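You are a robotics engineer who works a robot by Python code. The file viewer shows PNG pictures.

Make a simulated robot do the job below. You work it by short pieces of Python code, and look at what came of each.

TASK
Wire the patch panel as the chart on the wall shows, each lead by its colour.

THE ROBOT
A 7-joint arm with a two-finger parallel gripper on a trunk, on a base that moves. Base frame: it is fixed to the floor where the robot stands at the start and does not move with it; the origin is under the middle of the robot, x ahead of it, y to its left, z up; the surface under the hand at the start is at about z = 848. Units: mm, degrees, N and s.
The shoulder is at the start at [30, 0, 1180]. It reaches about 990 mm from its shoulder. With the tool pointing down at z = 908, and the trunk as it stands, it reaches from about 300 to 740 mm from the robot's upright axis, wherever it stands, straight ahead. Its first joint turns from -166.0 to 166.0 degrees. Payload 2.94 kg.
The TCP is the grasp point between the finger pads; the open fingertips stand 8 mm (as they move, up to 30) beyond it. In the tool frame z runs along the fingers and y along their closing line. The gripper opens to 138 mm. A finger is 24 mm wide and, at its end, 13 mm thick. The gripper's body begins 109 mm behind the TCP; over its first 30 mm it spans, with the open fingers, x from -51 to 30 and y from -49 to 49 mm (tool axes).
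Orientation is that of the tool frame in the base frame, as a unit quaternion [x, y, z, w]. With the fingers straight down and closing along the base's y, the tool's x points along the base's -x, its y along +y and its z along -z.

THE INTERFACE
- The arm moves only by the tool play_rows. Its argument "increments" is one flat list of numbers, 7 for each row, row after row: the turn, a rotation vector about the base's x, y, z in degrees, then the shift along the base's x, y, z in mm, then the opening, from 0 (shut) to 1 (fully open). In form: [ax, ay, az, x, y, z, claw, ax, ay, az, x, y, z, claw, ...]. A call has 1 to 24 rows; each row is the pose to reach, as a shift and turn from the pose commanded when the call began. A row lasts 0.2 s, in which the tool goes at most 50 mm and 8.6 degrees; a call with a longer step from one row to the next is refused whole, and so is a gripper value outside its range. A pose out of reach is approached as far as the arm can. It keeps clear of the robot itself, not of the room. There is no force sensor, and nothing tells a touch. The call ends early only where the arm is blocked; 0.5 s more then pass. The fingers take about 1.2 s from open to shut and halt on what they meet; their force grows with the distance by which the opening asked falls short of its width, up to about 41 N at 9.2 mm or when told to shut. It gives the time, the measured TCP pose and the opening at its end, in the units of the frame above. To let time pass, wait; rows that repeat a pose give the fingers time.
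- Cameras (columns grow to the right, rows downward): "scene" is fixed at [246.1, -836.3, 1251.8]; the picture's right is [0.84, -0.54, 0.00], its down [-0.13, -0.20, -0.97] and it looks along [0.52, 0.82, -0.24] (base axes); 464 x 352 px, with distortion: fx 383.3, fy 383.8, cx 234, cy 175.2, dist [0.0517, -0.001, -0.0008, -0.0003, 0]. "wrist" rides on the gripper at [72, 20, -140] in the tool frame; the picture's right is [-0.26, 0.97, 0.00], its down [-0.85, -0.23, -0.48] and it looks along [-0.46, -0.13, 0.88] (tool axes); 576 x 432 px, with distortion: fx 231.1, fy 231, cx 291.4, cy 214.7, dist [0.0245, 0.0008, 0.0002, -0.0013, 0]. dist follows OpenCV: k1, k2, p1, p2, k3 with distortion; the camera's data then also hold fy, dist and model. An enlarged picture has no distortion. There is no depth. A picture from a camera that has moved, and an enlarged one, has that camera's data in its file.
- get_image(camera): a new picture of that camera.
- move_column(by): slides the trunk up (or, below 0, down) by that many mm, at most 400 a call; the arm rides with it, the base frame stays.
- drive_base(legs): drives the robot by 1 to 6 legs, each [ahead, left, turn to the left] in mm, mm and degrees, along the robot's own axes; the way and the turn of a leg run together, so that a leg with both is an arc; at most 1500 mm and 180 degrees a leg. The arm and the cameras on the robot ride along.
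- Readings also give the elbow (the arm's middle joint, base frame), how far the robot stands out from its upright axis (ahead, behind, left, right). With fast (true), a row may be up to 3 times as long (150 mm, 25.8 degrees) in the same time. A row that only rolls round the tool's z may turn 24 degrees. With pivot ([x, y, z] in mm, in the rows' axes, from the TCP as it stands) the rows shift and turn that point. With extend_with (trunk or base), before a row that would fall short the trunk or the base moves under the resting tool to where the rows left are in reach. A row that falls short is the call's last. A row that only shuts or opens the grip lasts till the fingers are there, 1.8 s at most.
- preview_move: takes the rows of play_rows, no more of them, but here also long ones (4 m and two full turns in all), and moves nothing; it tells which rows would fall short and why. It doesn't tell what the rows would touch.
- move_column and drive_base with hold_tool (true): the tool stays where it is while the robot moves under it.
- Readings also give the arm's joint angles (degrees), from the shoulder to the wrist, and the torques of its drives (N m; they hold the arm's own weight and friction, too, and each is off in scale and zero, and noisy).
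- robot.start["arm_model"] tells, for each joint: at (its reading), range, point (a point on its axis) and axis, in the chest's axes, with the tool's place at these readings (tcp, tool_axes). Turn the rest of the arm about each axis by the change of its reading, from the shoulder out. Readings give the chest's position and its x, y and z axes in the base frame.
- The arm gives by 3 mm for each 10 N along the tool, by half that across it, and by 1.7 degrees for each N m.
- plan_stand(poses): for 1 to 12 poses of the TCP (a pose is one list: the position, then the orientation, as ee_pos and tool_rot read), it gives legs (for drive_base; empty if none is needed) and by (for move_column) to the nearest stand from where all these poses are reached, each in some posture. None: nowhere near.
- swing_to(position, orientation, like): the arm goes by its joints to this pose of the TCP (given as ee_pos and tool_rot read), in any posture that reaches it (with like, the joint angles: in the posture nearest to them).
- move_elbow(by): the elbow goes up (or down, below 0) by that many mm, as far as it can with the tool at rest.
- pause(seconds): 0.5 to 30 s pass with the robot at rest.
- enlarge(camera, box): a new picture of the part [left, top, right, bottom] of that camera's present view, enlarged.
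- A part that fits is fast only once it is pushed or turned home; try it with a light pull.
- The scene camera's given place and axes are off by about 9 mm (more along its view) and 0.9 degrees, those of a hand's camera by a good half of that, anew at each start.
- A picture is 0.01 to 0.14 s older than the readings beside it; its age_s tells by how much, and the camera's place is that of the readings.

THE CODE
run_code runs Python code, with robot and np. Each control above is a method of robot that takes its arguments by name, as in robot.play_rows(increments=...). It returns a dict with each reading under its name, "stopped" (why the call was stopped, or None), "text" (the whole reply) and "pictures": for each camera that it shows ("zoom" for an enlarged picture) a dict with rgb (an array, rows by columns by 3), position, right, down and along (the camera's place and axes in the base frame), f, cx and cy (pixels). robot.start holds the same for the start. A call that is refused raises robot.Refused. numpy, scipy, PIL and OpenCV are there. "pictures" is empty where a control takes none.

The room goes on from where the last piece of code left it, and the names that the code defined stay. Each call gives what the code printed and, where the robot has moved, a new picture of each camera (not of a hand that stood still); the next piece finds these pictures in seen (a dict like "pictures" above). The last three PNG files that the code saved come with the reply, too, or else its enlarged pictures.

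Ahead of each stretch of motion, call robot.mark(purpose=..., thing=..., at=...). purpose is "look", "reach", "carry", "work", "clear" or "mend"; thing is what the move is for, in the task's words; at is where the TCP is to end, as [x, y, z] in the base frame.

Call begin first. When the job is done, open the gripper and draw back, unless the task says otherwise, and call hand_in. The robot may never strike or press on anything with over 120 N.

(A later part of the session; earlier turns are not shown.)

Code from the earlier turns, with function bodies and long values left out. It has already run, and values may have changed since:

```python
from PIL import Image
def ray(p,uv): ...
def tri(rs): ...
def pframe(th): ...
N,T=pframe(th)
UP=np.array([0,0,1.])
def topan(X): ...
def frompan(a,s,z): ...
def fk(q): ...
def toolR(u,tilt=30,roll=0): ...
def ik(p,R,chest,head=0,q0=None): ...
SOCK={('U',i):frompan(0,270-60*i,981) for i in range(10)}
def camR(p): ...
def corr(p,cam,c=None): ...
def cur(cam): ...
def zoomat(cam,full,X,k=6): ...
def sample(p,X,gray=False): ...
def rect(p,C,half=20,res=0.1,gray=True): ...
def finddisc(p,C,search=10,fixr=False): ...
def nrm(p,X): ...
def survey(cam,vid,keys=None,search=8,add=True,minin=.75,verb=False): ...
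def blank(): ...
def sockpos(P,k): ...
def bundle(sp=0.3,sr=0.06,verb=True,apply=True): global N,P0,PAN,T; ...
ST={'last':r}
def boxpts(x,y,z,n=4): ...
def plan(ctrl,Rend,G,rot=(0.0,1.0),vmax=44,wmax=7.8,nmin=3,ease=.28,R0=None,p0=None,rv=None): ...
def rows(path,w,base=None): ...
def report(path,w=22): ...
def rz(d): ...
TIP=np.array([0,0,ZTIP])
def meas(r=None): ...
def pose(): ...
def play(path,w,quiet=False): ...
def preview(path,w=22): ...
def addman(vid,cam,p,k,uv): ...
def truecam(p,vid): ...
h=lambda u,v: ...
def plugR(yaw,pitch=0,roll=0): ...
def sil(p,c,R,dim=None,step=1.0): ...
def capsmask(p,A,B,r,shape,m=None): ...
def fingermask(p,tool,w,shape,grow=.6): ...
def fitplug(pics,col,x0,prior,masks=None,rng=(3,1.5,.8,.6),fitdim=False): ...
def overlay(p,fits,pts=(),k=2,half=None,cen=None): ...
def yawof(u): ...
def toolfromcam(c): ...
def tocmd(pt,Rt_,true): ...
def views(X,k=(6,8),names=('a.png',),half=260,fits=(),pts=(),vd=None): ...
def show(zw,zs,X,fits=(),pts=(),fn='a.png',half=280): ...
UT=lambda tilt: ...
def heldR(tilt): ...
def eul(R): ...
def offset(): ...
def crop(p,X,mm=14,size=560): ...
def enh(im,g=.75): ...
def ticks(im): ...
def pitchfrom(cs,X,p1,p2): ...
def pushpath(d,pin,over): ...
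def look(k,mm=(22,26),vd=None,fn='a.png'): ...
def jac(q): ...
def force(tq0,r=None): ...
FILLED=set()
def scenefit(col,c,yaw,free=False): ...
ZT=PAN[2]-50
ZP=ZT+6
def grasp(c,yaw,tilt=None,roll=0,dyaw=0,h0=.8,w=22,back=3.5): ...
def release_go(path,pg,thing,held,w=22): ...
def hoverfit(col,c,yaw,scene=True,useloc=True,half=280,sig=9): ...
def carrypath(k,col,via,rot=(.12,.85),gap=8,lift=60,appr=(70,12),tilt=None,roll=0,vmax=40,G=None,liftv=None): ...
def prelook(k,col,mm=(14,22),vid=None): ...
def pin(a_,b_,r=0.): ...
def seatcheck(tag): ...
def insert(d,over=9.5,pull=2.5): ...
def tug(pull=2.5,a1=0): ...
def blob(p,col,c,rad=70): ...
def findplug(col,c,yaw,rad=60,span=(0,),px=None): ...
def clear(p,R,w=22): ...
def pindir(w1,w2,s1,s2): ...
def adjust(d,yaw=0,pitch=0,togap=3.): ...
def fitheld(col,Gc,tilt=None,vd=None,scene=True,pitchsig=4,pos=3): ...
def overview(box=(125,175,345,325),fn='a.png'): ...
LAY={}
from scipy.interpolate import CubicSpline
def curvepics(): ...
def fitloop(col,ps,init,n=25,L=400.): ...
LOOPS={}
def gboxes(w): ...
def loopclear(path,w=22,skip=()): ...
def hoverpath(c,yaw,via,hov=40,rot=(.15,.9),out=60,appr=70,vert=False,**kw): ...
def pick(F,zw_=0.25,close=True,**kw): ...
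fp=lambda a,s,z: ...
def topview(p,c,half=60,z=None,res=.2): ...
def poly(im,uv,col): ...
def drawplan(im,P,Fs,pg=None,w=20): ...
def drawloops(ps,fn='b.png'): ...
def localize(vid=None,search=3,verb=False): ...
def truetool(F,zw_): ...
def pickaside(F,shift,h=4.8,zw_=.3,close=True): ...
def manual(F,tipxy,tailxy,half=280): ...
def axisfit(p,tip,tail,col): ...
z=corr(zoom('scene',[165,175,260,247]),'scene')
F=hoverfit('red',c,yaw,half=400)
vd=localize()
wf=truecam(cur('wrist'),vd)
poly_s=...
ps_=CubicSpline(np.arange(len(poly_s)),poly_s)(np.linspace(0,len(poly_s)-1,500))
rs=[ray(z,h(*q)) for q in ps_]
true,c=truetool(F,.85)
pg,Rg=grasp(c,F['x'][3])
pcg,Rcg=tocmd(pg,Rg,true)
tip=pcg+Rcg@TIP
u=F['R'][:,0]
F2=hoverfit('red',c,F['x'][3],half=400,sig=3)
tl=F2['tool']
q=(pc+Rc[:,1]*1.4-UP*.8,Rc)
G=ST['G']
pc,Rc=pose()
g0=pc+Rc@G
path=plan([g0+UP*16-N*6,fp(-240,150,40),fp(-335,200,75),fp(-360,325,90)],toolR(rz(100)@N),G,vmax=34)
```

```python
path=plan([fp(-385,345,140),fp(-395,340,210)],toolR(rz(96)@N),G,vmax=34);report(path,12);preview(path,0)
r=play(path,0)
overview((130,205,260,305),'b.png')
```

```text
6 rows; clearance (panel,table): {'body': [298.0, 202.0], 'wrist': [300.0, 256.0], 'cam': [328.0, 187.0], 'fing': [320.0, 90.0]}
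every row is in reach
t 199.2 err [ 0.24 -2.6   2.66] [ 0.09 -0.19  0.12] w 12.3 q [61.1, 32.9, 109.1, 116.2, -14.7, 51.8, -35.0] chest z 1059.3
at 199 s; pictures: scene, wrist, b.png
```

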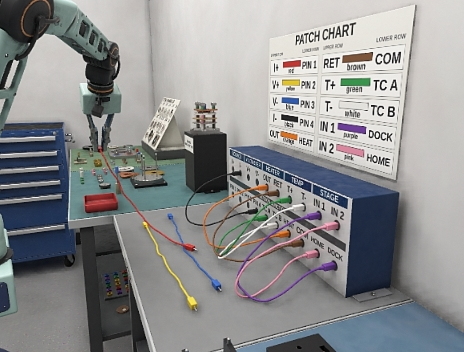

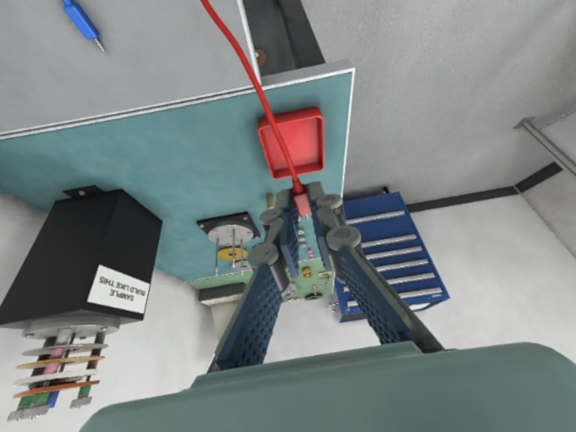

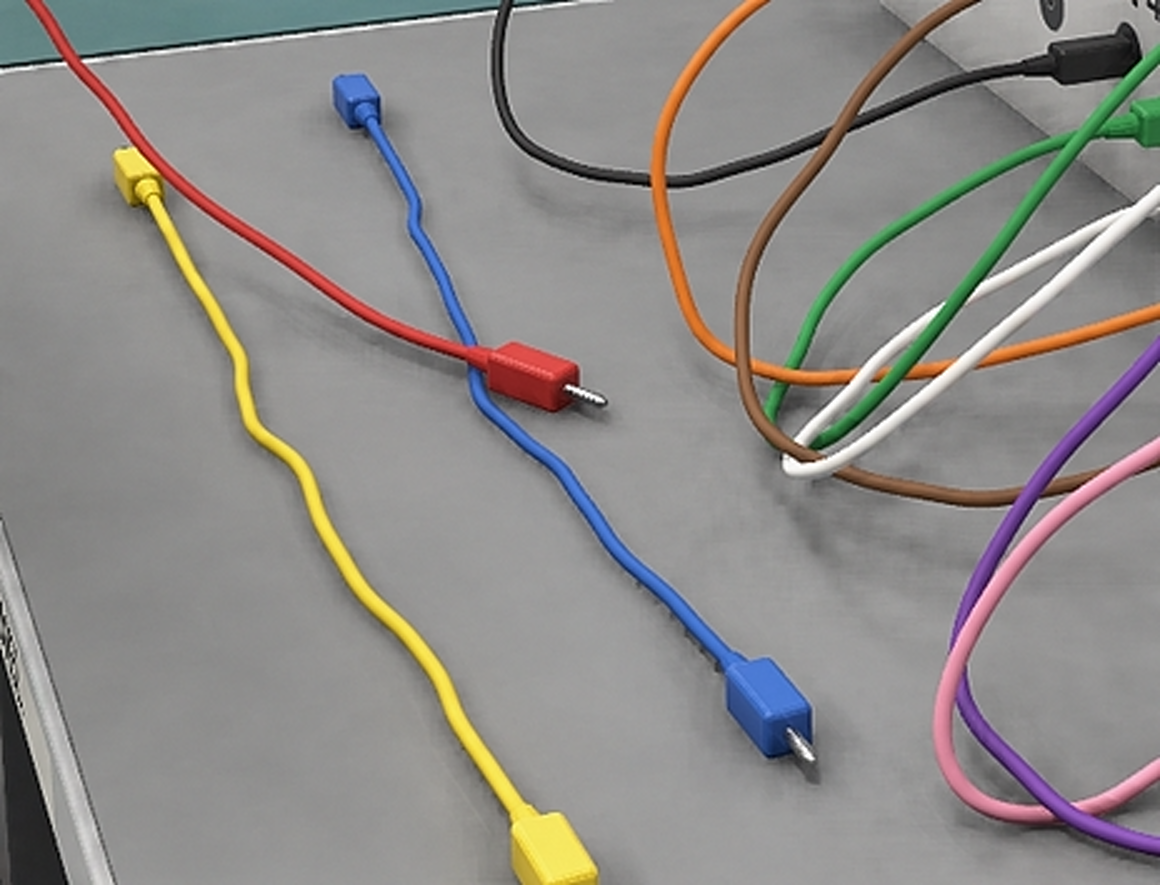

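```python
import inspect
print(pose(), ST, FILLED)
```

```text
(array([ 508.96,  292.4 , 1085.04]), array([[-0.06, -1.  ,  0.04],
       [-0.86,  0.07,  0.5 ],
       [-0.5 , -0.  , -0.87]])) {'last': {'stopped': None, 'text': "time_s: 199.2\nee_pos: [509.2, 289.8, 1087.7]\ntool_rot: [-0.659, 0.706, 0.176, 0.191]\nwidth: 12.3\njoint angles: [61.1, 32.9, 109.1, 116.2, -14.7, 51.8, -35.0]\njoint torques: [0.51, -4.72, 2.77, -6.02, 0.15, -0.42, -0.18]\nelbow: [301.5, -131.8, 1370.9]\njoints allow a turn about the tool's z of: [240.0, -180.0]\ntrunk travel left (down, up): [-280.0, 174.0]\nrobot x, y, heading: [155.4, 15.6, -0.1]\nstands out: [399.0, 283.0, 303.0, 283.0]\nchest position: [154.6, 14.0, 1059.3]\nchest axes: [[1.0, -0.004, 0.0], [0.004, 1.0, 0.0], [0.0, 0.0, 1.0]]", 'time_s': 199.2, 'ee_pos': [509.2, 289.8, 1087.7], 'tool_rot': [-0.659, 0.706, 0.176, 0.191], 'width': 12.3, 'joint angles': [61.1, 32.9, 109.1, 116.2, -14.7, 51.8, -35.0], 'joint torques': [0.51, -4.72, 2.77, -6.02, 0.15, -0.42, -0.18], 'elbow': [301.5, -131.8, 1370.9], "joints allow a turn about the tool's z of": [240.0, -180.0], 'trunk travel left (down, up)': [-280.0, 174.0], 'robot x, y, heading': [155.4, 15.6, -0.1], 'stands out': [399.0, 283.0, 303.0, 283.0], 'chest position': [154.6, 14.0, 1059.3], 'chest axes': [[1.0, -0.004, 0.0], [0.004, 1.0, 0.0], [0.0, 0.0, 1.0]], 'pictures': {}}, 'cmd': (array([ 508.96,  292.4 , 1085.04]), array([[-0.06, -1.  ,  0.04],
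       [-0.86,  0.07,  0.5 ],
       [-0.5 , -0.  , -0.87]])), 'w': 0.0, 'G': array([-1.,  0., 30.]), 'cw': {'position': array([ 686.62,   36.71, 1026.62]), 'right': array([0.42, 0.9 , 0.1 ]), 'down': array([ 0.55, -0.34,  0.76]), 'along': array([ 0.72, -0.27, -0.64]), 'f': np.float64(4107.622479134849), 'cx': np.float64(-26.00518301969828), 'cy': np.float64(211.74786108863748), 'age_s': 0.084, 'rgb': array([[[28, 39, 49],
        [29, 39, 49],
        [29, 40, 49],
        ...,
        [85, 90, 85],
        [85, 90, 85],
        [85, 90, 86]],

       [[29, 39, 49],
        [29, 39, 49],
        [29, 40, 49],
        ...,
        [84, 90, 85],
        [85, 90, 85],
        [85, 91, 86]],

       [[29, 39, 49],
        [29, 39, 49],
        [29, 40, 49],
        ...,
        [84, 90, 85],
        [84, 90, 85],
        [85, 91, 86]],

       ...,

       [[36, 45, 55],
        [37, 46, 56],
        [37, 47, 56],
        ...,
        [ 7, 13, 16],
        [ 7, 13, 16],
        [ 7, 13, 16]],

       [[37, 46, 56],
        [38, 47, 57],
        [38, 47, 57],
        ...,
        [ 7, 13, 17],
        [ 7, 13, 17],
        [ 7, 13, 16]],

       [[38, 47, 57],
        [39, 48, 58],
        [39, 48, 58],
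        ...,
        [ 7, 13, 17],
        [ 7, 13, 17],
        [ 7, 13, 16]]], shape=(560, 560, 3), dtype=uint8)}, 'cs': {'position': array([ 247.07, -852.21, 1252.45]), 'right': array([ 0.85, -0.53,  0.  ]), 'down': array([-0.12, -0.2 , -0.97]), 'along': array([ 0.52,  0.82, -0.23]), 'f': np.float64(13849.362883654137), 'cx': np.float64(-396.7873384680725), 'cy': np.float64(-1025.3950935075623), 'age_s': 0.079, 'rgb': array([[[ 40,  41,  41],
        [ 40,  41,  41],
        [ 40,  41,  41],
        ...,
        [143, 142, 140],
        [140, 139, 137],
        [138, 137, 135]],

       [[ 40,  41,  41],
        [ 40,  41,  41],
        [ 40,  41,  41],
        ...,
        [143, 142, 140],
        [140, 139, 137],
        [138, 137, 135]],

       [[ 40,  41,  41],
        [ 40,  41,  41],
        [ 40,  41,  41],
        ...,
        [143, 142, 140],
        [140, 139, 137],
        [138, 137, 135]],

       ...,

       [[ 90,  90,  90],
        [ 90,  90,  90],
        [ 90,  90,  90],
        ...,
        [ 42, 104,  55],
        [ 43, 105,  56],
        [ 43, 105,  56]],

       [[ 90,  90,  90],
        [ 90,  90,  90],
        [ 90,  90,  90],
        ...,
        [ 42, 104,  55],
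        [ 43, 105,  55],
        [ 43, 105,  56]],

       [[ 90,  90,  90],
        [ 90,  90,  90],
        [ 90,  90,  90],
        ...,
        [ 42, 105,  55],
        [ 43, 105,  56],
        [ 43, 105,  56]]], shape=(560, 560, 3), dtype=uint8)}, 'tl': (array([807.52,   0.64, 926.01]), array([[-0.91,  0.18,  0.37],
       [ 0.16,  0.98, -0.07],
       [-0.38,  0.  , -0.93]])), 'vd': array([ 0.1 , -0.43, -0.02,  0.01,  0.01, -0.03]), 'k': ('L', 3), 'col': 'black', 'Fh': {'x': array([821.05,  -1.49, 899.91, -10.2 ,   0.15,   0.  ]), 'c': array([821.05,  -1.49, 899.91]), 'R': array([[ 0.98,  0.18, -0.  ],
       [-0.18,  0.98,  0.  ],
       [ 0.  ,  0.  ,  1.  ]]), 'n': [(10, 76), (0, 76)], 'rms': 0.22649766354232187, 'dim': array([25.6, 11.7, 11.7]), 'E': [array([[323.67, 266.23],
       [316.26, 268.02],
       [308.78, 269.45],
       [301.48, 271.6 ],
       [294.1 , 273.38],
       [286.82, 275.53],
       [279.47, 277.31],
       [261.05, 268.24],
       [259.45, 263.86],
       [257.83, 259.43]]), array([], shape=(0, 2), dtype=float64)], 'col': 'black', 'G': array([-2.3,  0.4, 29.6]), 'Rt': array([[-0.93,  0.  , -0.37],
       [ 0.  ,  1.  ,  0.  ],
       [ 0.37,  0.  , -0.93]]), 'tool': (array([807.52,   0.64, 926.01]), array([[-0.91,  0.18,  0.37],
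       [ 0.16,  0.98, -0.07],
       [-0.38,  0.  , -0.93]]))}, 'tq0': array([  0.58, -19.57,   1.42,  -6.04,  -0.37,  -0.22,  -0.11]), 'APX': array([-28.14,   0.05,  39.27]), 'home': (array([829.83,  -0.53, 923.81]), array([[-0.91,  0.18,  0.37],
       [ 0.16,  0.98, -0.07],
       [-0.37, -0.  , -0.93]])), 'skew': (0, 0, 0), 'vert': True} {('U', 5), ('U', 1), ('L', 5), ('U', 4), ('L', 8), ('U', 7), ('L', 4), ('L', 7), ('U', 6), ('U', 9), ('L', 3), ('L', 9), ('U', 8), ('L', 6)}
at 199 s; pictures: none, as the robot has not moved
```

```python
p=overview((125,130,365,320),'b.png')
r=robot.get_image(camera='wrist');Image.fromarray(r['pictures']['wrist']['rgb']).resize((1152,864)).save('a.png')
pc,Rc=pose();print(topan(pc+Rc@ST['G'])-[0,0,ZT], yawof(Rc[:,2])-yawof(N))
path=carrypath(('L',0),'red',[(-290,320,ZT+190),(-190,285,ZT+120)],appr=(70,8),rot=(.05,.8),liftv=(30,-5,0))
loopclear(path,12)
```

```text
[-395.  340.  210.] 96.0
17 rows; clearance (panel,table): {'body': [40.0, 166.0], 'wrist': [93.0, 226.0], 'cam': [154.0, 161.0], 'fing': [24.0, 43.0]}
[[-385.0, 338.0, 210.0], [-356.0, 333.0, 205.0], [-327.0, 327.0, 197.0], [-304.0, 321.0, 189.0], [-284.0, 316.0, 180.0], [-267.0, 311.0, 170.0], [-250.0, 306.0, 160.0], [-234.0, 301.0, 150.0], [-218.0, 296.0, 139.0], [-201.0, 292.0, 127.0], [-184.0, 287.0, 115.0], [-165.0, 283.0, 101.0], [-143.0, 279.0, 86.0], [-111.0, 275.0, 69.0], [-73.0, 272.0, 55.0], [-44.0, 272.0, 49.0], [-34.0, 272.0, 48.0]]
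loops {'green': (210, 16, 'fing'), 'orange': (198, 16, 'body'), 'white': (271, 16, 'fing'), 'brown': (251, 16, 'body'), 'purple': (424, 16, 'body'), 'pink': (450, 16, 'fing'), 'black': (30, 16, 'fing')}
at 199 s; pictures: b.png, a.png
```

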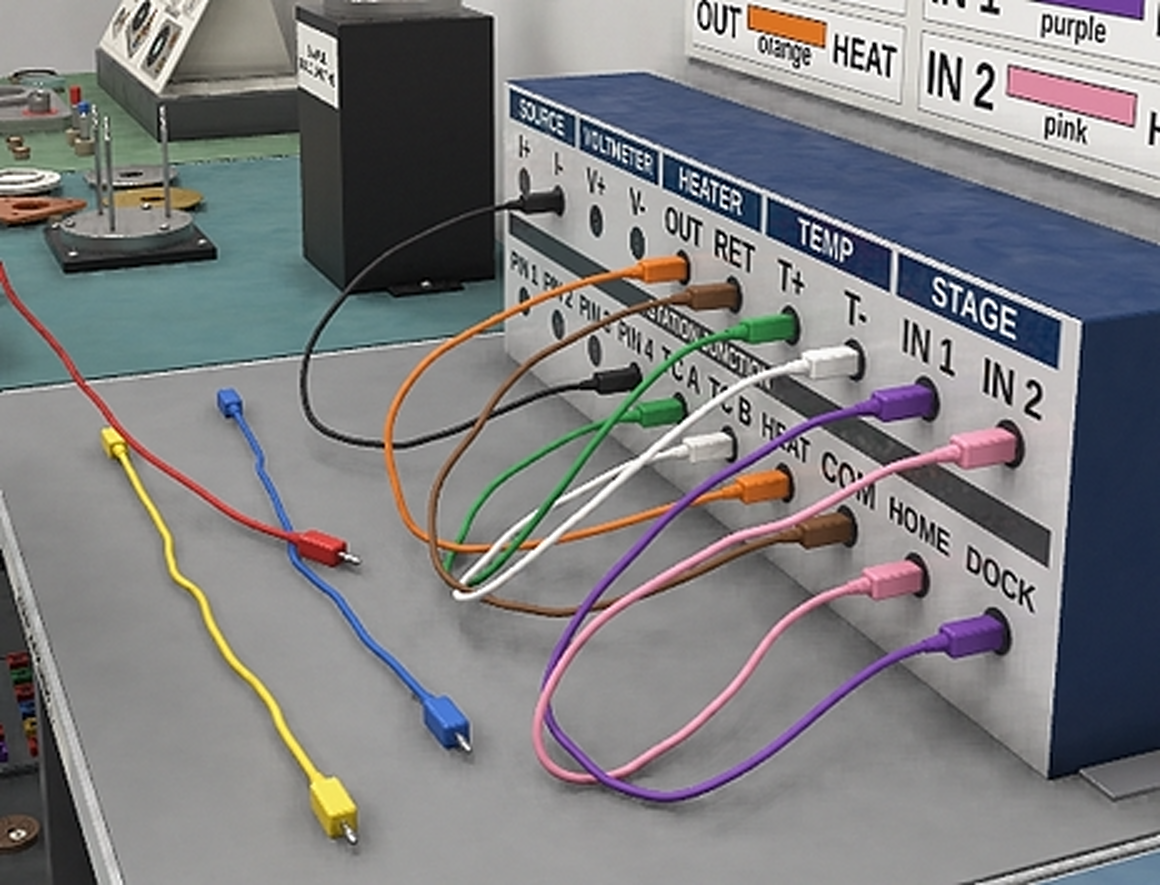

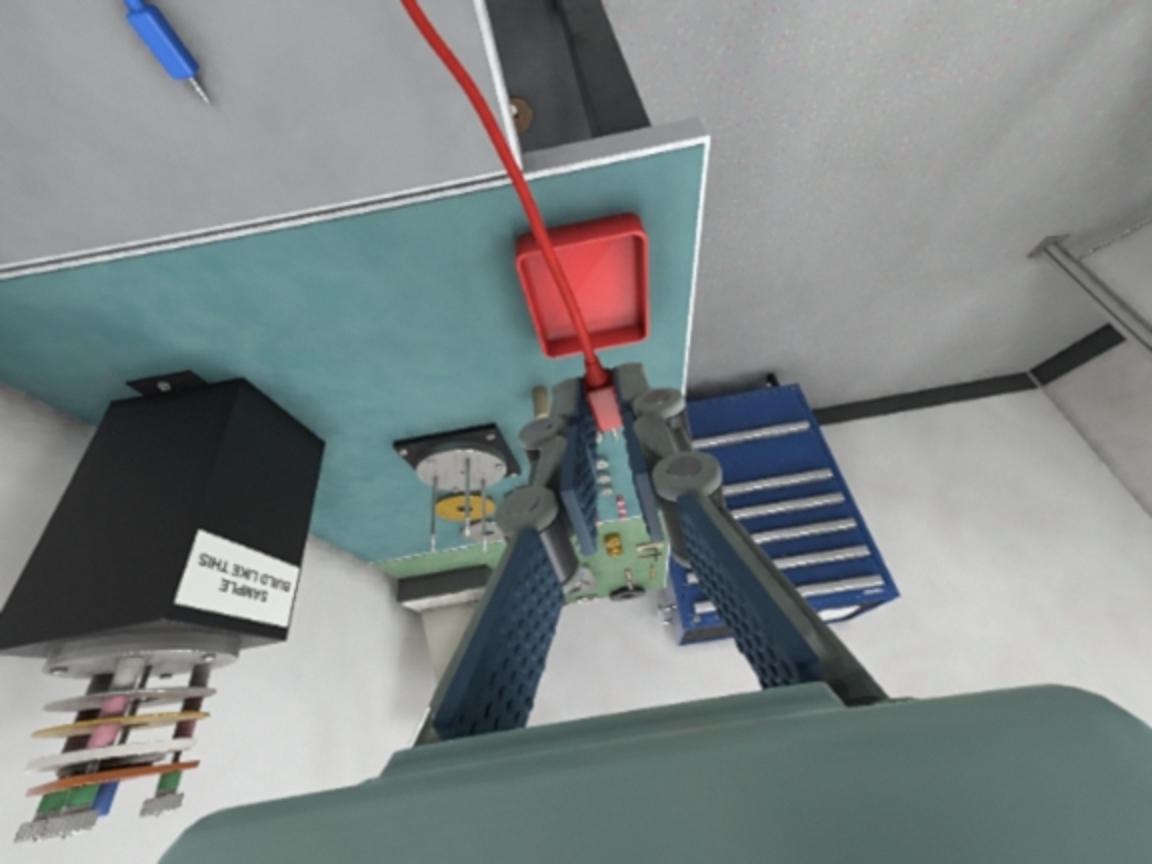

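```python
robot.mark(purpose='carry',thing='red lead to PIN 1',at=path[-1][0].tolist())
play(path,0);prelook(('L',0),'red')
```

```text
t 202.9 err [ 0.57 -0.93  0.6 ] [ 0.03  0.01 -0.28] w 12.3 q [0.8, 44.2, 31.4, 77.3, -43.2, 50.3, 54.1] chest z 1059.6
localized with 10 d [ 0.53 -1.84  0.49 -0.   -0.02  0.01] rms 0.49
held red G [-0.31  0.58 29.85] rot [ 0.13  0.04 -0.05] [(18, 76), (10, 76)] 0.18
apex by body fit [-8.56  0.63 -1.  ] px [[303. 302.]] [[318. 286.]]
tool-cmd [-0.16 -1.56  1.3 ] [ 0.06 -0.01 -0.13]
at 203 s; pictures: scene, wrist, a.png
```

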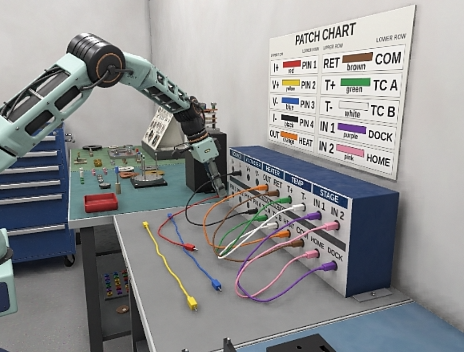

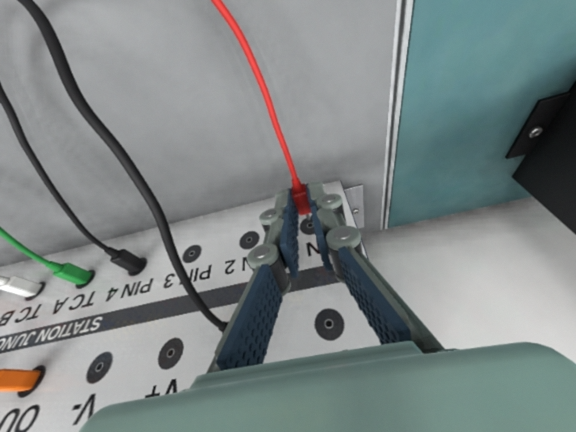

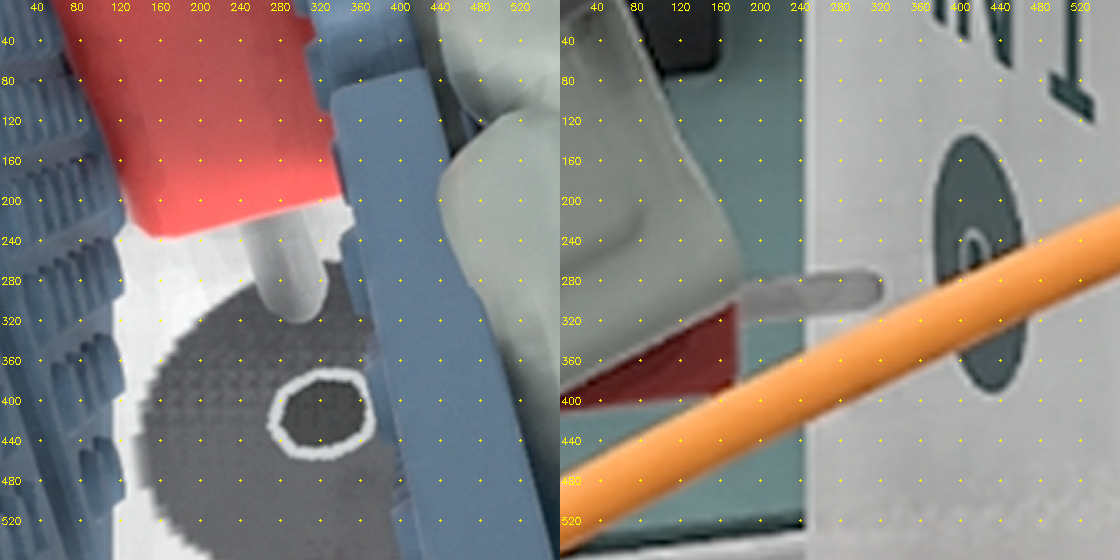

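```python
d=pin((301,313),(321,286),.3)
if abs(d[1])<2.5 and abs(d[2])<2.5: insert(d)
```

```text
apex-socket [-7.96  0.4  -0.84] miss 0.2 in tool [-25.5    0.41  39.83]
t 204.6 err [-9.23  0.18  1.37] [ 0.08  1.04 -0.06] w 12.3 q [0.2, 48.4, 31.5, 69.3, -41.9, 54.2, 49.7] chest z 1059.9
localized with 8 d [-0.34 -0.84  0.43  0.1   0.03 -0.04] rms 0.51
held red G [-1.09  0.45 30.79] rot [ 0.16  0.79 -0.06] [(20, 76), (11, 76)] 0.4
pressed face by apex [-0.15  0.04  0.2 ] face by body [ 0.82  0.16 -0.19] force [12.77  0.42 -0.43]
t 205.4 err [ 2.68 -1.73  1.17] [ 0.09 -0.36 -0.15] w 12.3 q [0.4, 46.9, 31.0, 72.1, -42.6, 51.7, 51.2] chest z 1059.6
localized with 8 d [-0.56 -0.65  0.47  0.06 -0.03 -0.04] rms 0.49
held red G [-0.98  0.47 30.66] rot [ 0.21  0.83 -0.06] [(19, 76), (12, 76)] 0.39
pulled face by apex [-0.22  0.06  0.35] face by body [ 0.61  0.18 -0.21] force [-2.31 -0.52 -0.02]
HOLDS
at 205 s; pictures: scene, wrist, a.png
```

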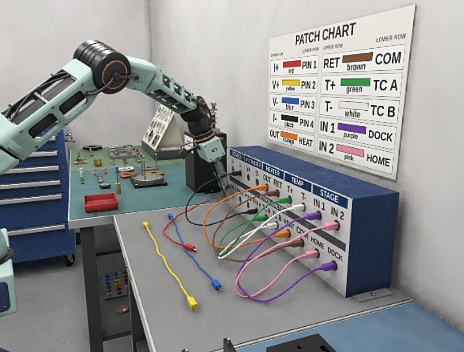

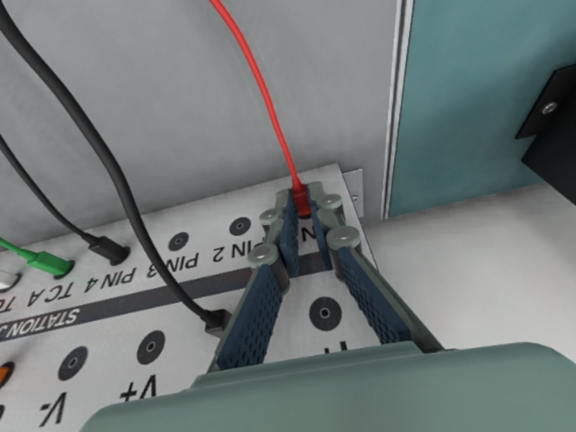

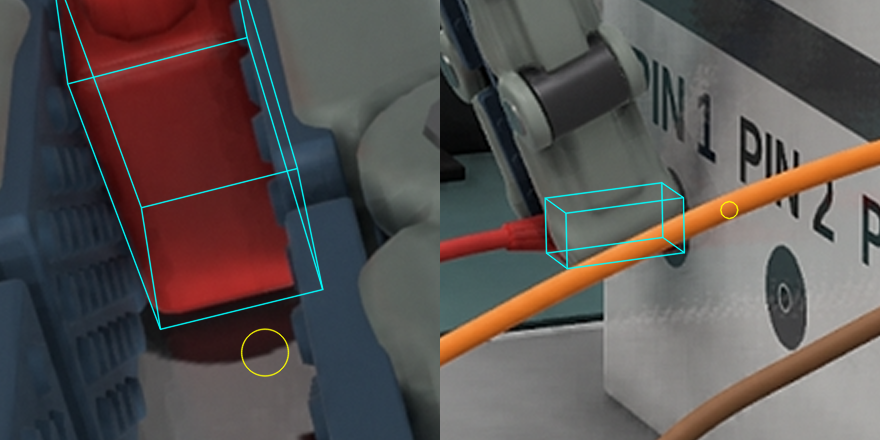

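```python
p=overview((125,150,305,320),'b.png')
print({k:(topan(v['c']).round(0) if isinstance(v,dict) else v) for k,v in LAY.items() if k[0] in('red','blue','yellow')})
```

```text
{('yellow', 'R'): array([-281., -226.,  856.]), ('blue', 'R'): array([-217., -180.,  856.]), ('red', 'R'): array([-168., -287.,  856.]), ('yellow', 'L'): array([-294.,  216.,  856.]), ('blue', 'L'): array([-212.,  260.,  856.]), ('red', 'L'): array([-184.,  153.,  856.])}
at 205 s; pictures: b.png
```

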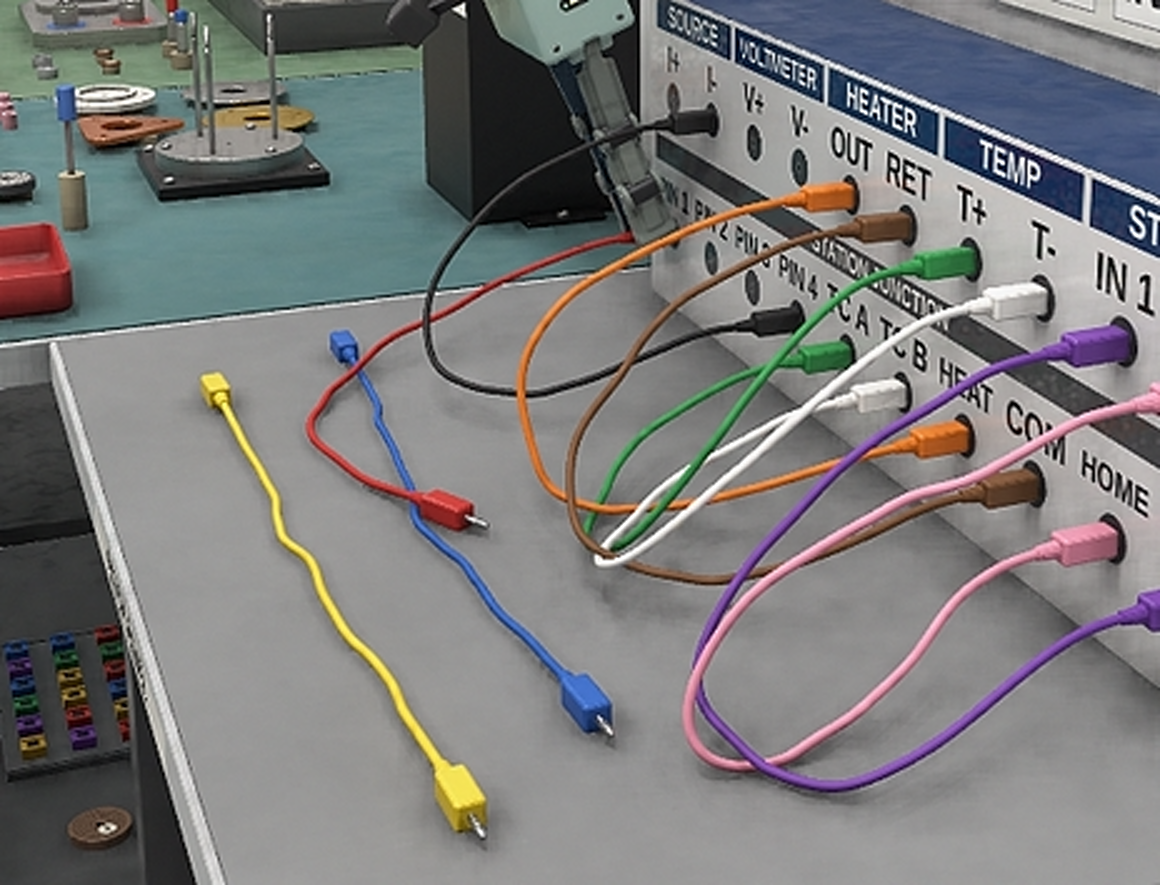

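```python
F,zs=findplug('red',frompan(-232,5,ZP),yawof(N)-55,rad=40,span=(-15,0,15))
print(F['x'])
Ff=fitplug([zs],'red',F['x'],[9,9,3,40,10,10]);print(topan(Ff['c']),Ff['x'],Ff['rms'],Ff['n'])
Image.fromarray(zs['rgb']).save('a.png')
```

```text
red [-218.56   14.26  855.56] yaw to N -62.5 0.2 [(63, 76)]
[626.58 -43.44 855.56 -72.61  -0.    -0.  ]
[-218.49   14.73  855.37] [626.74 -42.99 855.37 -71.72  -0.88  -0.89] 0.11839873846887278 [(63, 76)]
at 205 s; pictures: a.png
```

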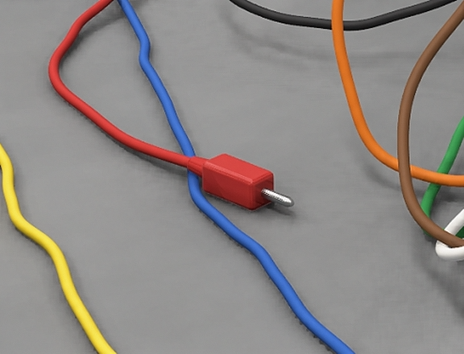

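```python
def onz(p,uv,z):
    o,d=ray(p,uv);return o+d*(z-o[2])/d[2]
for uv in [(180,135),(193,180),(197,197),(210,212),(228,227),(248,242),(265,258),(280,285)]:
    X=onz(zs,uv,ZT+2);print(uv,(F['R'].T@(X-F['c'])).round(1),topan(X).round(0))
print(LOOPS.keys(),{k:[topan(x).round(0).tolist() for x in v] for k,v in LOOPS.items() if k in('orange','green','black')})
```

```text
(180, 135) [-53.2  20.6  -4. ] [-225.   71.  852.]
(193, 180) [-19.5  -3.5  -4. ] [-231.   30.  852.]
(197, 197) [ -7.7 -12.4  -4. ] [-233.   15.  852.]
(210, 212) [  5.  -17.9  -4. ] [-232.    2.  852.]
(228, 227) [ 18.6 -22.1  -4. ] [-230.  -12.  852.]
(248, 242) [ 32.4 -25.7  -4. ] [-226.  -26.  852.]
(265, 258) [ 45.7 -30.5  -4. ] [-225.  -40.  852.]
(280, 285) [ 63.9 -41.2  -4. ] [-226.  -61.  852.]
dict_keys(['green', 'orange', 'white', 'brown', 'purple', 'pink', 'black']) {'green': [[-36.0, 30.0, 900.0], [-52.0, 31.0, 897.0], [-68.0, 31.0, 893.0], [-84.0, 32.0, 888.0], [-99.0, 31.0, 882.0], [-114.0, 28.0, 874.0], [-127.0, 23.0, 867.0], [-138.0, 14.0, 859.0], [-148.0, 2.0, 853.0], [-157.0, -12.0, 851.0], [-163.0, -26.0, 855.0], [-167.0, -39.0, 862.0], [-169.0, -51.0, 874.0], [-168.0, -60.0, 887.0], [-164.0, -67.0, 902.0], [-157.0, -74.0, 915.0], [-147.0, -80.0, 926.0], [-135.0, -87.0, 935.0], [-122.0, -93.0, 943.0], [-108.0, -97.0, 950.0], [-94.0, -98.0, 959.0], [-81.0, -97.0, 968.0], [-67.0, -94.0, 976.0], [-52.0, -92.0, 982.0], [-36.0, -90.0, 985.0]], 'orange': [[-36.0, -90.0, 900.0], [-52.0, -89.0, 898.0], [-67.0, -85.0, 894.0], [-80.0, -79.0, 889.0], [-92.0, -70.0, 883.0], [-103.0, -61.0, 877.0], [-115.0, -51.0, 871.0], [-128.0, -42.0, 867.0], [-142.0, -33.0, 865.0], [-156.0, -25.0, 866.0], [-169.0, -15.0, 870.0], [-178.0, -5.0, 879.0], [-182.0, 4.0, 891.0], [-182.0, 12.0, 906.0], [-178.0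, 18.0, 920.0], [-170.0, 23.0, 934.0], [-159.0, 26.0, 945.0], [-146.0, 27.0, 955.0], [-132.0, 27.0, 963.0], [-116.0, 28.0, 969.0], [-101.0, 28.0, 974.0], [-85.0, 29.0, 978.0], [-69.0, 29.0, 982.0], [-52.0, 30.0, 984.0], [-36.0, 30.0, 985.0]], 'black': [[-36.0, 90.0, 900.0], [-73.0, 95.0, 893.0], [-121.0, 103.0, 876.0], [-144.0, 115.0, 869.0], [-166.0, 134.0, 868.0], [-180.0, 159.0, 870.0], [-182.0, 188.0, 892.0], [-165.0, 205.0, 928.0], [-125.0, 210.0, 958.0], [-81.0, 210.0, 975.0], [-36.0, 210.0, 985.0]]}
at 205 s; pictures: none, as the robot has not moved
```

```python
LAY[('red','R')]=F;c=F['c'];yaw=F['x'][3]
path,pg=hoverpath(c,yaw,[(-150,275,ZT+175),(-255,170,ZT+175)],rot=(.2,.9),appr=55,out=60,hov=38,w=20)
pg2,Rg2=grasp(c+F['R'][:,1]*16,yaw);loopclear([(pg2,Rg2)],15)
```

```text
15 rows; clearance (panel,table): {'body': [25.0, 158.0], 'wrist': [89.0, 218.0], 'cam': [139.0, 153.0], 'fing': [9.0, 35.0]}
[[-20.0, 271.0, 58.0], [-36.0, 271.0, 84.0], [-65.0, 270.0, 113.0], [-98.0, 267.0, 137.0], [-133.0, 259.0, 155.0], [-166.0, 244.0, 166.0], [-193.0, 224.0, 170.0], [-214.0, 199.0, 168.0], [-228.0, 172.0, 160.0], [-236.0, 142.0, 147.0], [-238.0, 110.0, 128.0], [-237.0, 78.0, 104.0], [-232.0, 50.0, 74.0], [-227.0, 34.0, 49.0], [-225.0, 30.0, 40.0]]
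loops {'green': (69, 12, 'tip'), 'orange': (26, 12, 'tip'), 'white': (103, 12, 'tip'), 'brown': (77, 12, 'tip'), 'purple': (221, 12, 'tip'), 'pink': (261, 12, 'tip'), 'black': (27, 0, 'fing')}
loops {'green': (45, 0, 'tip'), 'orange': (21, 0, 'fing'), 'white': (88, 0, 'tip'), 'brown': (71, 0, 'fing'), 'purple': (210, 0, 'tip'), 'pink': (247, 0, 'tip'), 'black': (82, 0, 'fing')}
loops {'green': (38, 0, 'tip'), 'orange': (21, 0, 'fing'), 'white': (88, 0, 'tip'), 'brown': (71, 0, 'fing'), 'purple': (214, 0, 'tip'), 'pink': (253, 0, 'tip'), 'black': (69, 0, 'fing')}
at 205 s; pictures: none, as the robot has not moved
```

```python
release_go(path,pg,'red lead, free plug','red plug in PIN 1',w=20)
F=hoverfit('red',c,yaw)
```

```text
t 209.5 err [-0.18 -2.12  0.1 ] [0.14 0.01 0.02] w 19.8 q [8.6, 18.0, 20.3, 118.2, -38.3, 48.9, 109.7] chest z 1058.7
localized with 5 d [-1.01 -0.38  0.55  0.02 -0.05 -0.03] rms 0.42
red wrist [-218.54   13.15  855.56] yaw -62.0 [(68, 76)] 0.74 free z -5.8
  both [-218.73   13.5   855.85] [(68, 76), (64, 76)] 0.59
  tool-cmd [-1.03 -3.37  0.79] [0.11 0.03 0.12]
at 209 s; pictures: scene, wrist, a.png
```

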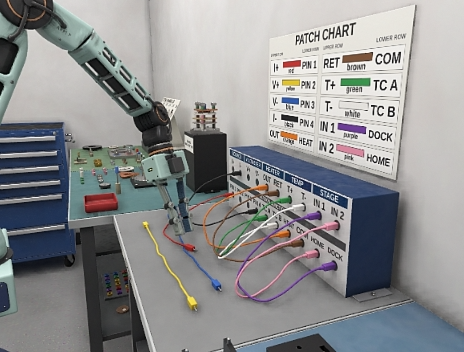

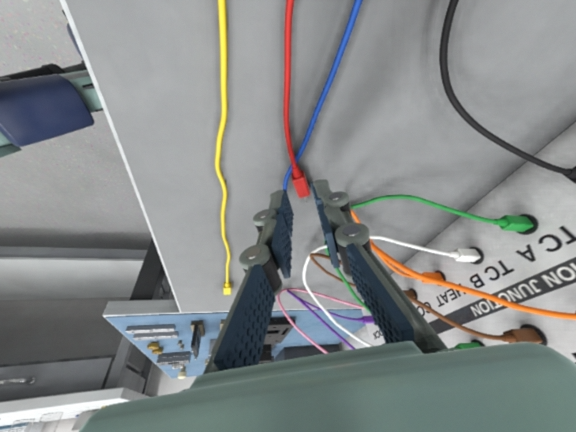

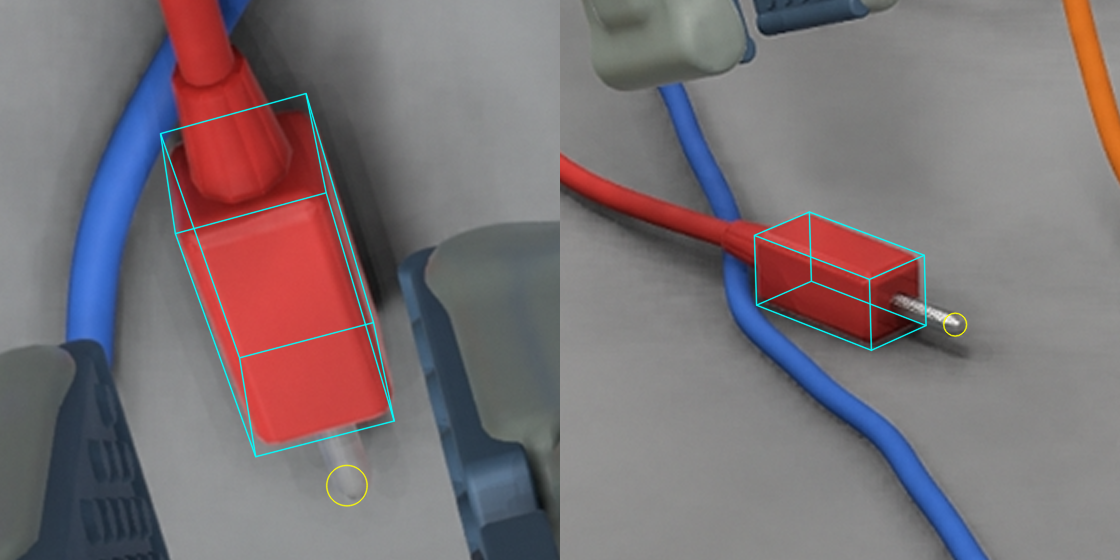

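```python
r=pickaside(F,17,h=4.8,zw_=.4)
vd=localize();Fh,zw2,zs2=fitheld('red',ST['G'],vd=vd,pitchsig=4);show(zw2,zs2,Fh['c'],[Fh])
```

```text
t 211.8 err [ 0.11 -0.55  0.28] [-0.05 -0.22  0.22] w 12.1 q [6.8, 24.1, 17.5, 116.3, -42.9, 45.4, 113.1] chest z 1058.7
localized with 4 d [-0.13 -0.52  0.75  0.01 -0.04 -0.05] rms 0.09
held red G [-4.46  0.38 30.93] rot [-0.3  -0.35 -0.03] [(21, 76), (31, 76)] 0.37
at 212 s; pictures: scene, wrist, a.png
```

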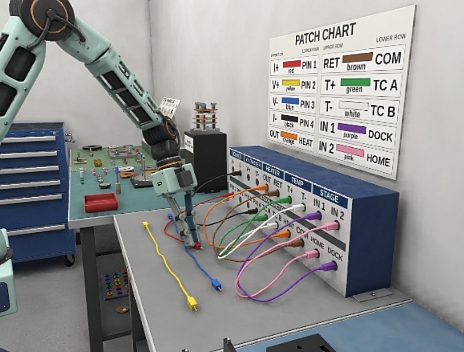

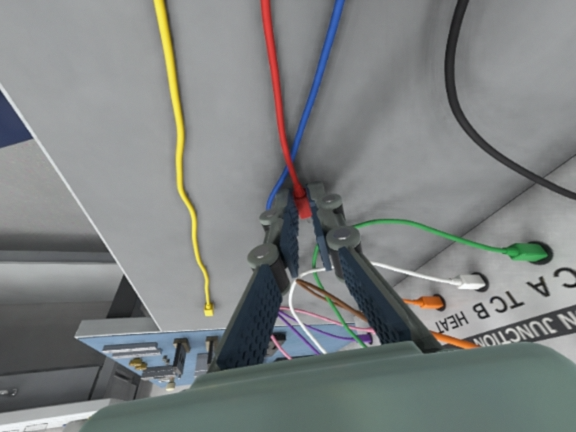

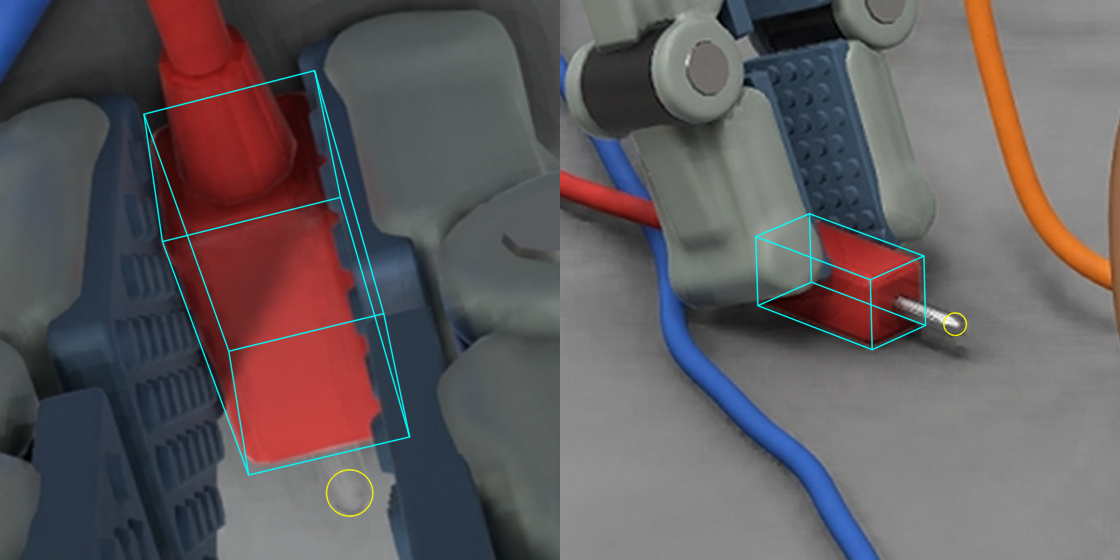

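```python
ST['G']=np.array([-4.3,0,30.7]);OFFI=np.array([-.5,-1.5,1.4])
path=carrypath(('U',0),'red',[(-215,110,ZT+185),(-180,255,ZT+180)],appr=(65,6),rot=(.15,.8),lift=70)
loopclear(path[1:],12);preview(path,0);blank()
```

```text
15 rows; clearance (panel,table): {'body': [91.0, 131.0], 'wrist': [161.0, 191.0], 'cam': [169.0, 127.0], 'fing': [28.0, 9.0]}
[[-203.0, 26.0, 14.0], [-208.0, 36.0, 41.0], [-211.0, 53.0, 75.0], [-212.0, 73.0, 108.0], [-212.0, 96.0, 136.0], [-209.0, 119.0, 156.0], [-204.0, 145.0, 169.0], [-198.0, 172.0, 177.0], [-188.0, 200.0, 178.0], [-171.0, 229.0, 173.0], [-144.0, 252.0, 161.0], [-110.0, 265.0, 149.0], [-73.0, 270.0, 139.0], [-44.0, 272.0, 135.0], [-35.0, 272.0, 134.0]]
loops {'green': (63, 0, 'tip'), 'orange': (27, 0, 'tip'), 'white': (104, 0, 'tip'), 'brown': (78, 0, 'tip'), 'purple': (227, 0, 'tip'), 'pink': (270, 0, 'tip'), 'black': (39, 13, 'fing')}
every row is in reach
at 212 s; pictures: scene, wrist, n.png
```

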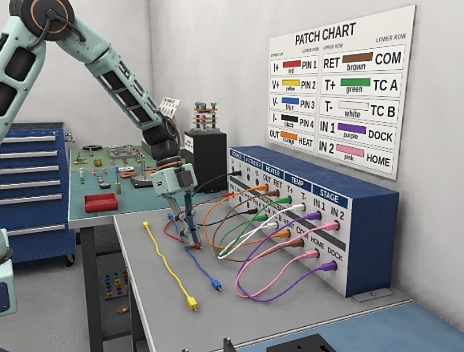

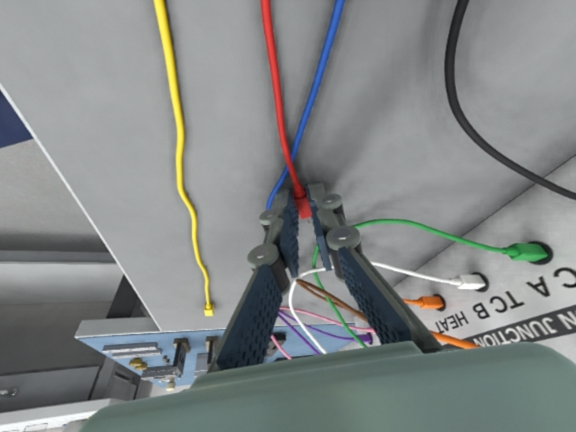

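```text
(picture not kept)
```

```python
robot.mark(purpose='carry',thing='red lead to I+',at=path[-1][0].tolist())
play(path,0);prelook(('U',0),'red')
```

```text
t 215.3 err [ 1.44 -1.02  0.89] [-0.11 -0.11 -0.19] w 12.1 q [0.1, 38.7, 31.5, 71.5, -36.5, 59.1, 47.4] chest z 1058.8
localized with 13 d [-0.8  -0.16  0.22  0.07 -0.02 -0.05] rms 0.31
held red G [-4.5   0.46 30.87] rot [-0.09 -0.15 -0.05] [(23, 76), (15, 76)] 0.26
apex by body fit [-7.79  0.06  0.6 ] px [[299. 338.]] [[330. 268.]]
tool-cmd [-0.1  -1.88  2.06] [ 0.02 -0.15 -0.11]
at 215 s; pictures: scene, wrist, a.png
```

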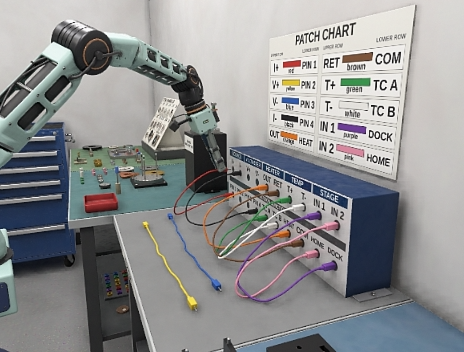

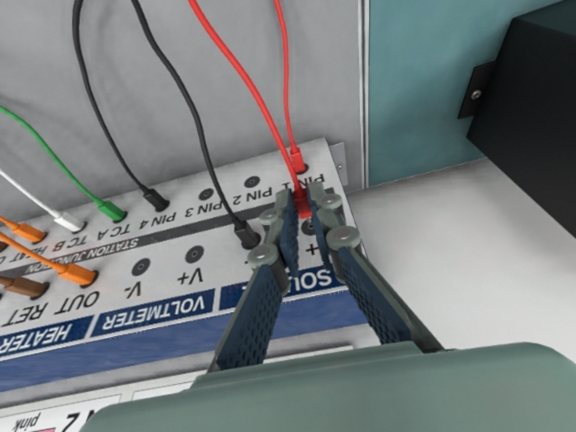

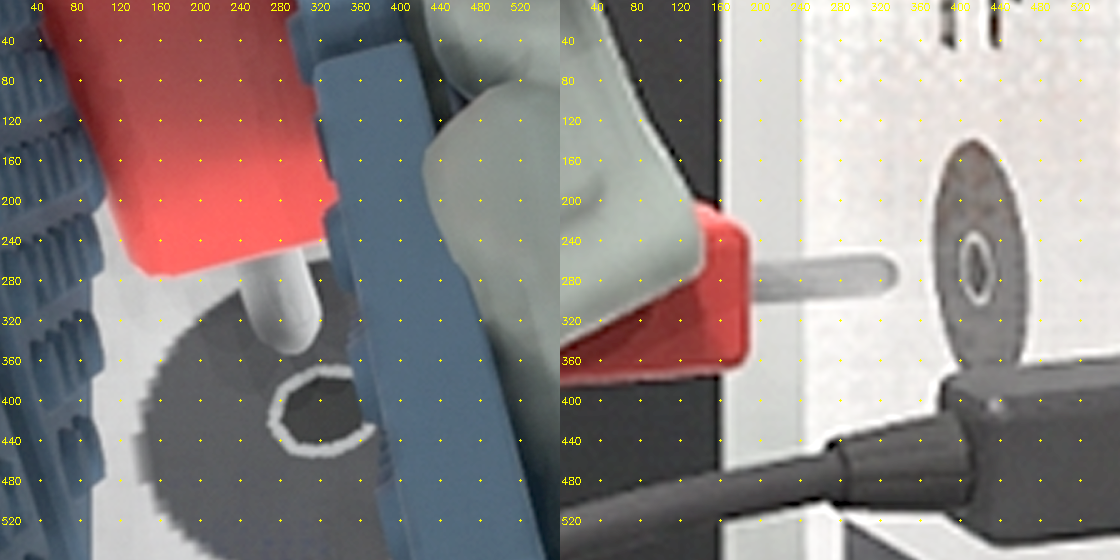

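```python
d=pin((295,345),(337,272),.3)
if abs(d[1])<2.5 and abs(d[2])<2.5: insert(d)
```

```text
apex-socket [-6.92 -0.27  0.4 ] miss 0.12 in tool [-29.78   0.09  41.37]
t 216.9 err [-8.85 -0.64  2.39] [-0.13  0.72 -0.32] w 12.1 q [0.0, 43.8, 33.2, 63.2, -37.9, 63.4, 45.0] chest z 1058.7
localized with 12 d [ 0.28  0.    1.53  0.11 -0.08 -0.03] rms 0.36
held red G [-4.81  0.47 30.92] rot [ 0.05  0.04 -0.03] [(22, 76), (15, 76)] 0.27
pressed face by apex [ 0.03  0.03 -0.11] face by body [-0.04  0.47  0.39] force [11.16  0.82 -0.57]
t 217.6 err [ 2.96 -3.35 -0.01] [-0.05 -0.68 -0.16] w 12.1 q [0.5, 41.9, 32.9, 66.7, -38.3, 60.6, 46.3] chest z 1059.0
localized with 12 d [-0.87  0.46  0.2   0.    0.06 -0.01] rms 0.34
held red G [-4.8   0.48 30.94] rot [ 0.02 -0.01 -0.04] [(21, 76), (16, 76)] 0.31
pulled face by apex [-0.01  0.03  0.08] face by body [-0.08  0.43  0.22] force [-3.64 -0.37 -0.59]
HOLDS
at 218 s; pictures: scene, wrist, a.png
```

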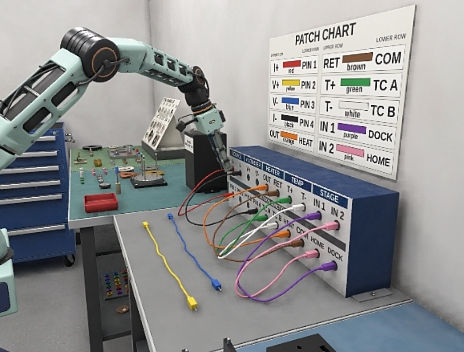

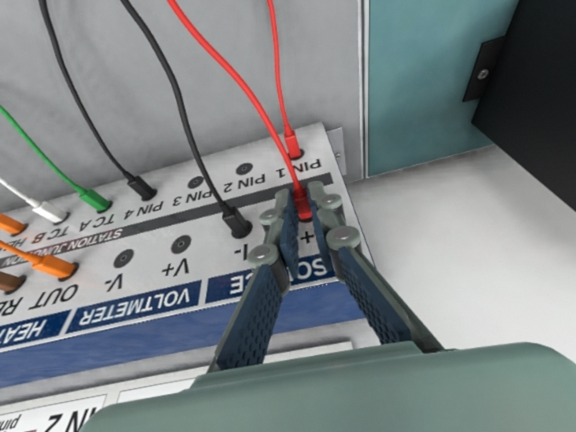

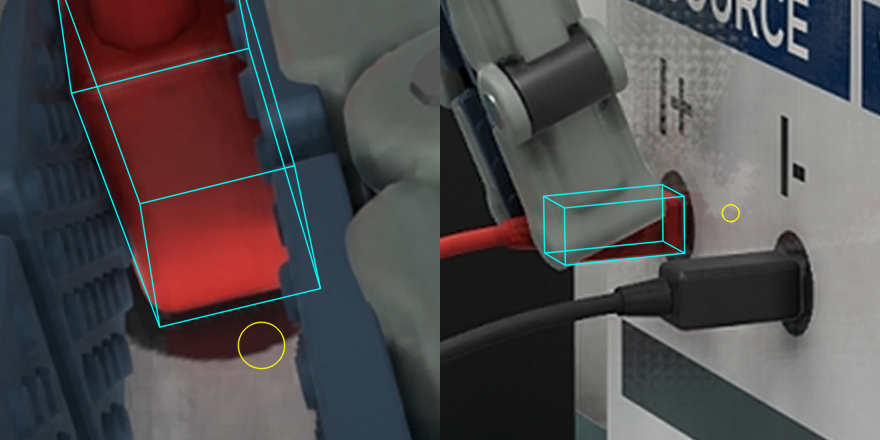

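```python
for key,yw in [(('blue','L'),90),(('blue','R'),-90),(('yellow','L'),90),(('yellow','R'),-90)]:
    Fq,zq=findplug(key[0],LAY[key]['c'],LAY[key]['x'][3],rad=30,span=(-10,0,10));LAY[key]=Fq
pS=overview((125,150,305,320),'b.png')
r=robot.get_image(camera='wrist');Image.fromarray(r['pictures']['wrist']['rgb']).resize((1152,864)).save('a.png')
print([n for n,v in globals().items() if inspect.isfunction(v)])
```

```text
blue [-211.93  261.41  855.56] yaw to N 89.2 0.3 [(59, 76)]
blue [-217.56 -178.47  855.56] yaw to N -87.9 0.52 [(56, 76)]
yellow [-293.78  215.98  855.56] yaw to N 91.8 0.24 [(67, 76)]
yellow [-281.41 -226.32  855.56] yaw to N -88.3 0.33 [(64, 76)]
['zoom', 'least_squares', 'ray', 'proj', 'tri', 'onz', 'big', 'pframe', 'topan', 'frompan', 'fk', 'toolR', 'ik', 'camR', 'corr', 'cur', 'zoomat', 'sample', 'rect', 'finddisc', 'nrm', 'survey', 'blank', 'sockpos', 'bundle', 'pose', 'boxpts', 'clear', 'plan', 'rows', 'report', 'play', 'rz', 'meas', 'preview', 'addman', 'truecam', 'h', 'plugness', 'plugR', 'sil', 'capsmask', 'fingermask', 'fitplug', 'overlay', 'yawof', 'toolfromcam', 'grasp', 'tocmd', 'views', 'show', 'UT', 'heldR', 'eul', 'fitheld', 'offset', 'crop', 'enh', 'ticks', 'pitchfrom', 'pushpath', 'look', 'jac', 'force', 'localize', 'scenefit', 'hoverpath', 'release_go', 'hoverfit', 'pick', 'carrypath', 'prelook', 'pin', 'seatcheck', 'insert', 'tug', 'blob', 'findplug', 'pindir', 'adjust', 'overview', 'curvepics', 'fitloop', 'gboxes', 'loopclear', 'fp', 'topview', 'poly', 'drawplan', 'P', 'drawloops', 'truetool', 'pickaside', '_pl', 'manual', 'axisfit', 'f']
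at 218 s; pictures: b.png, a.png
```

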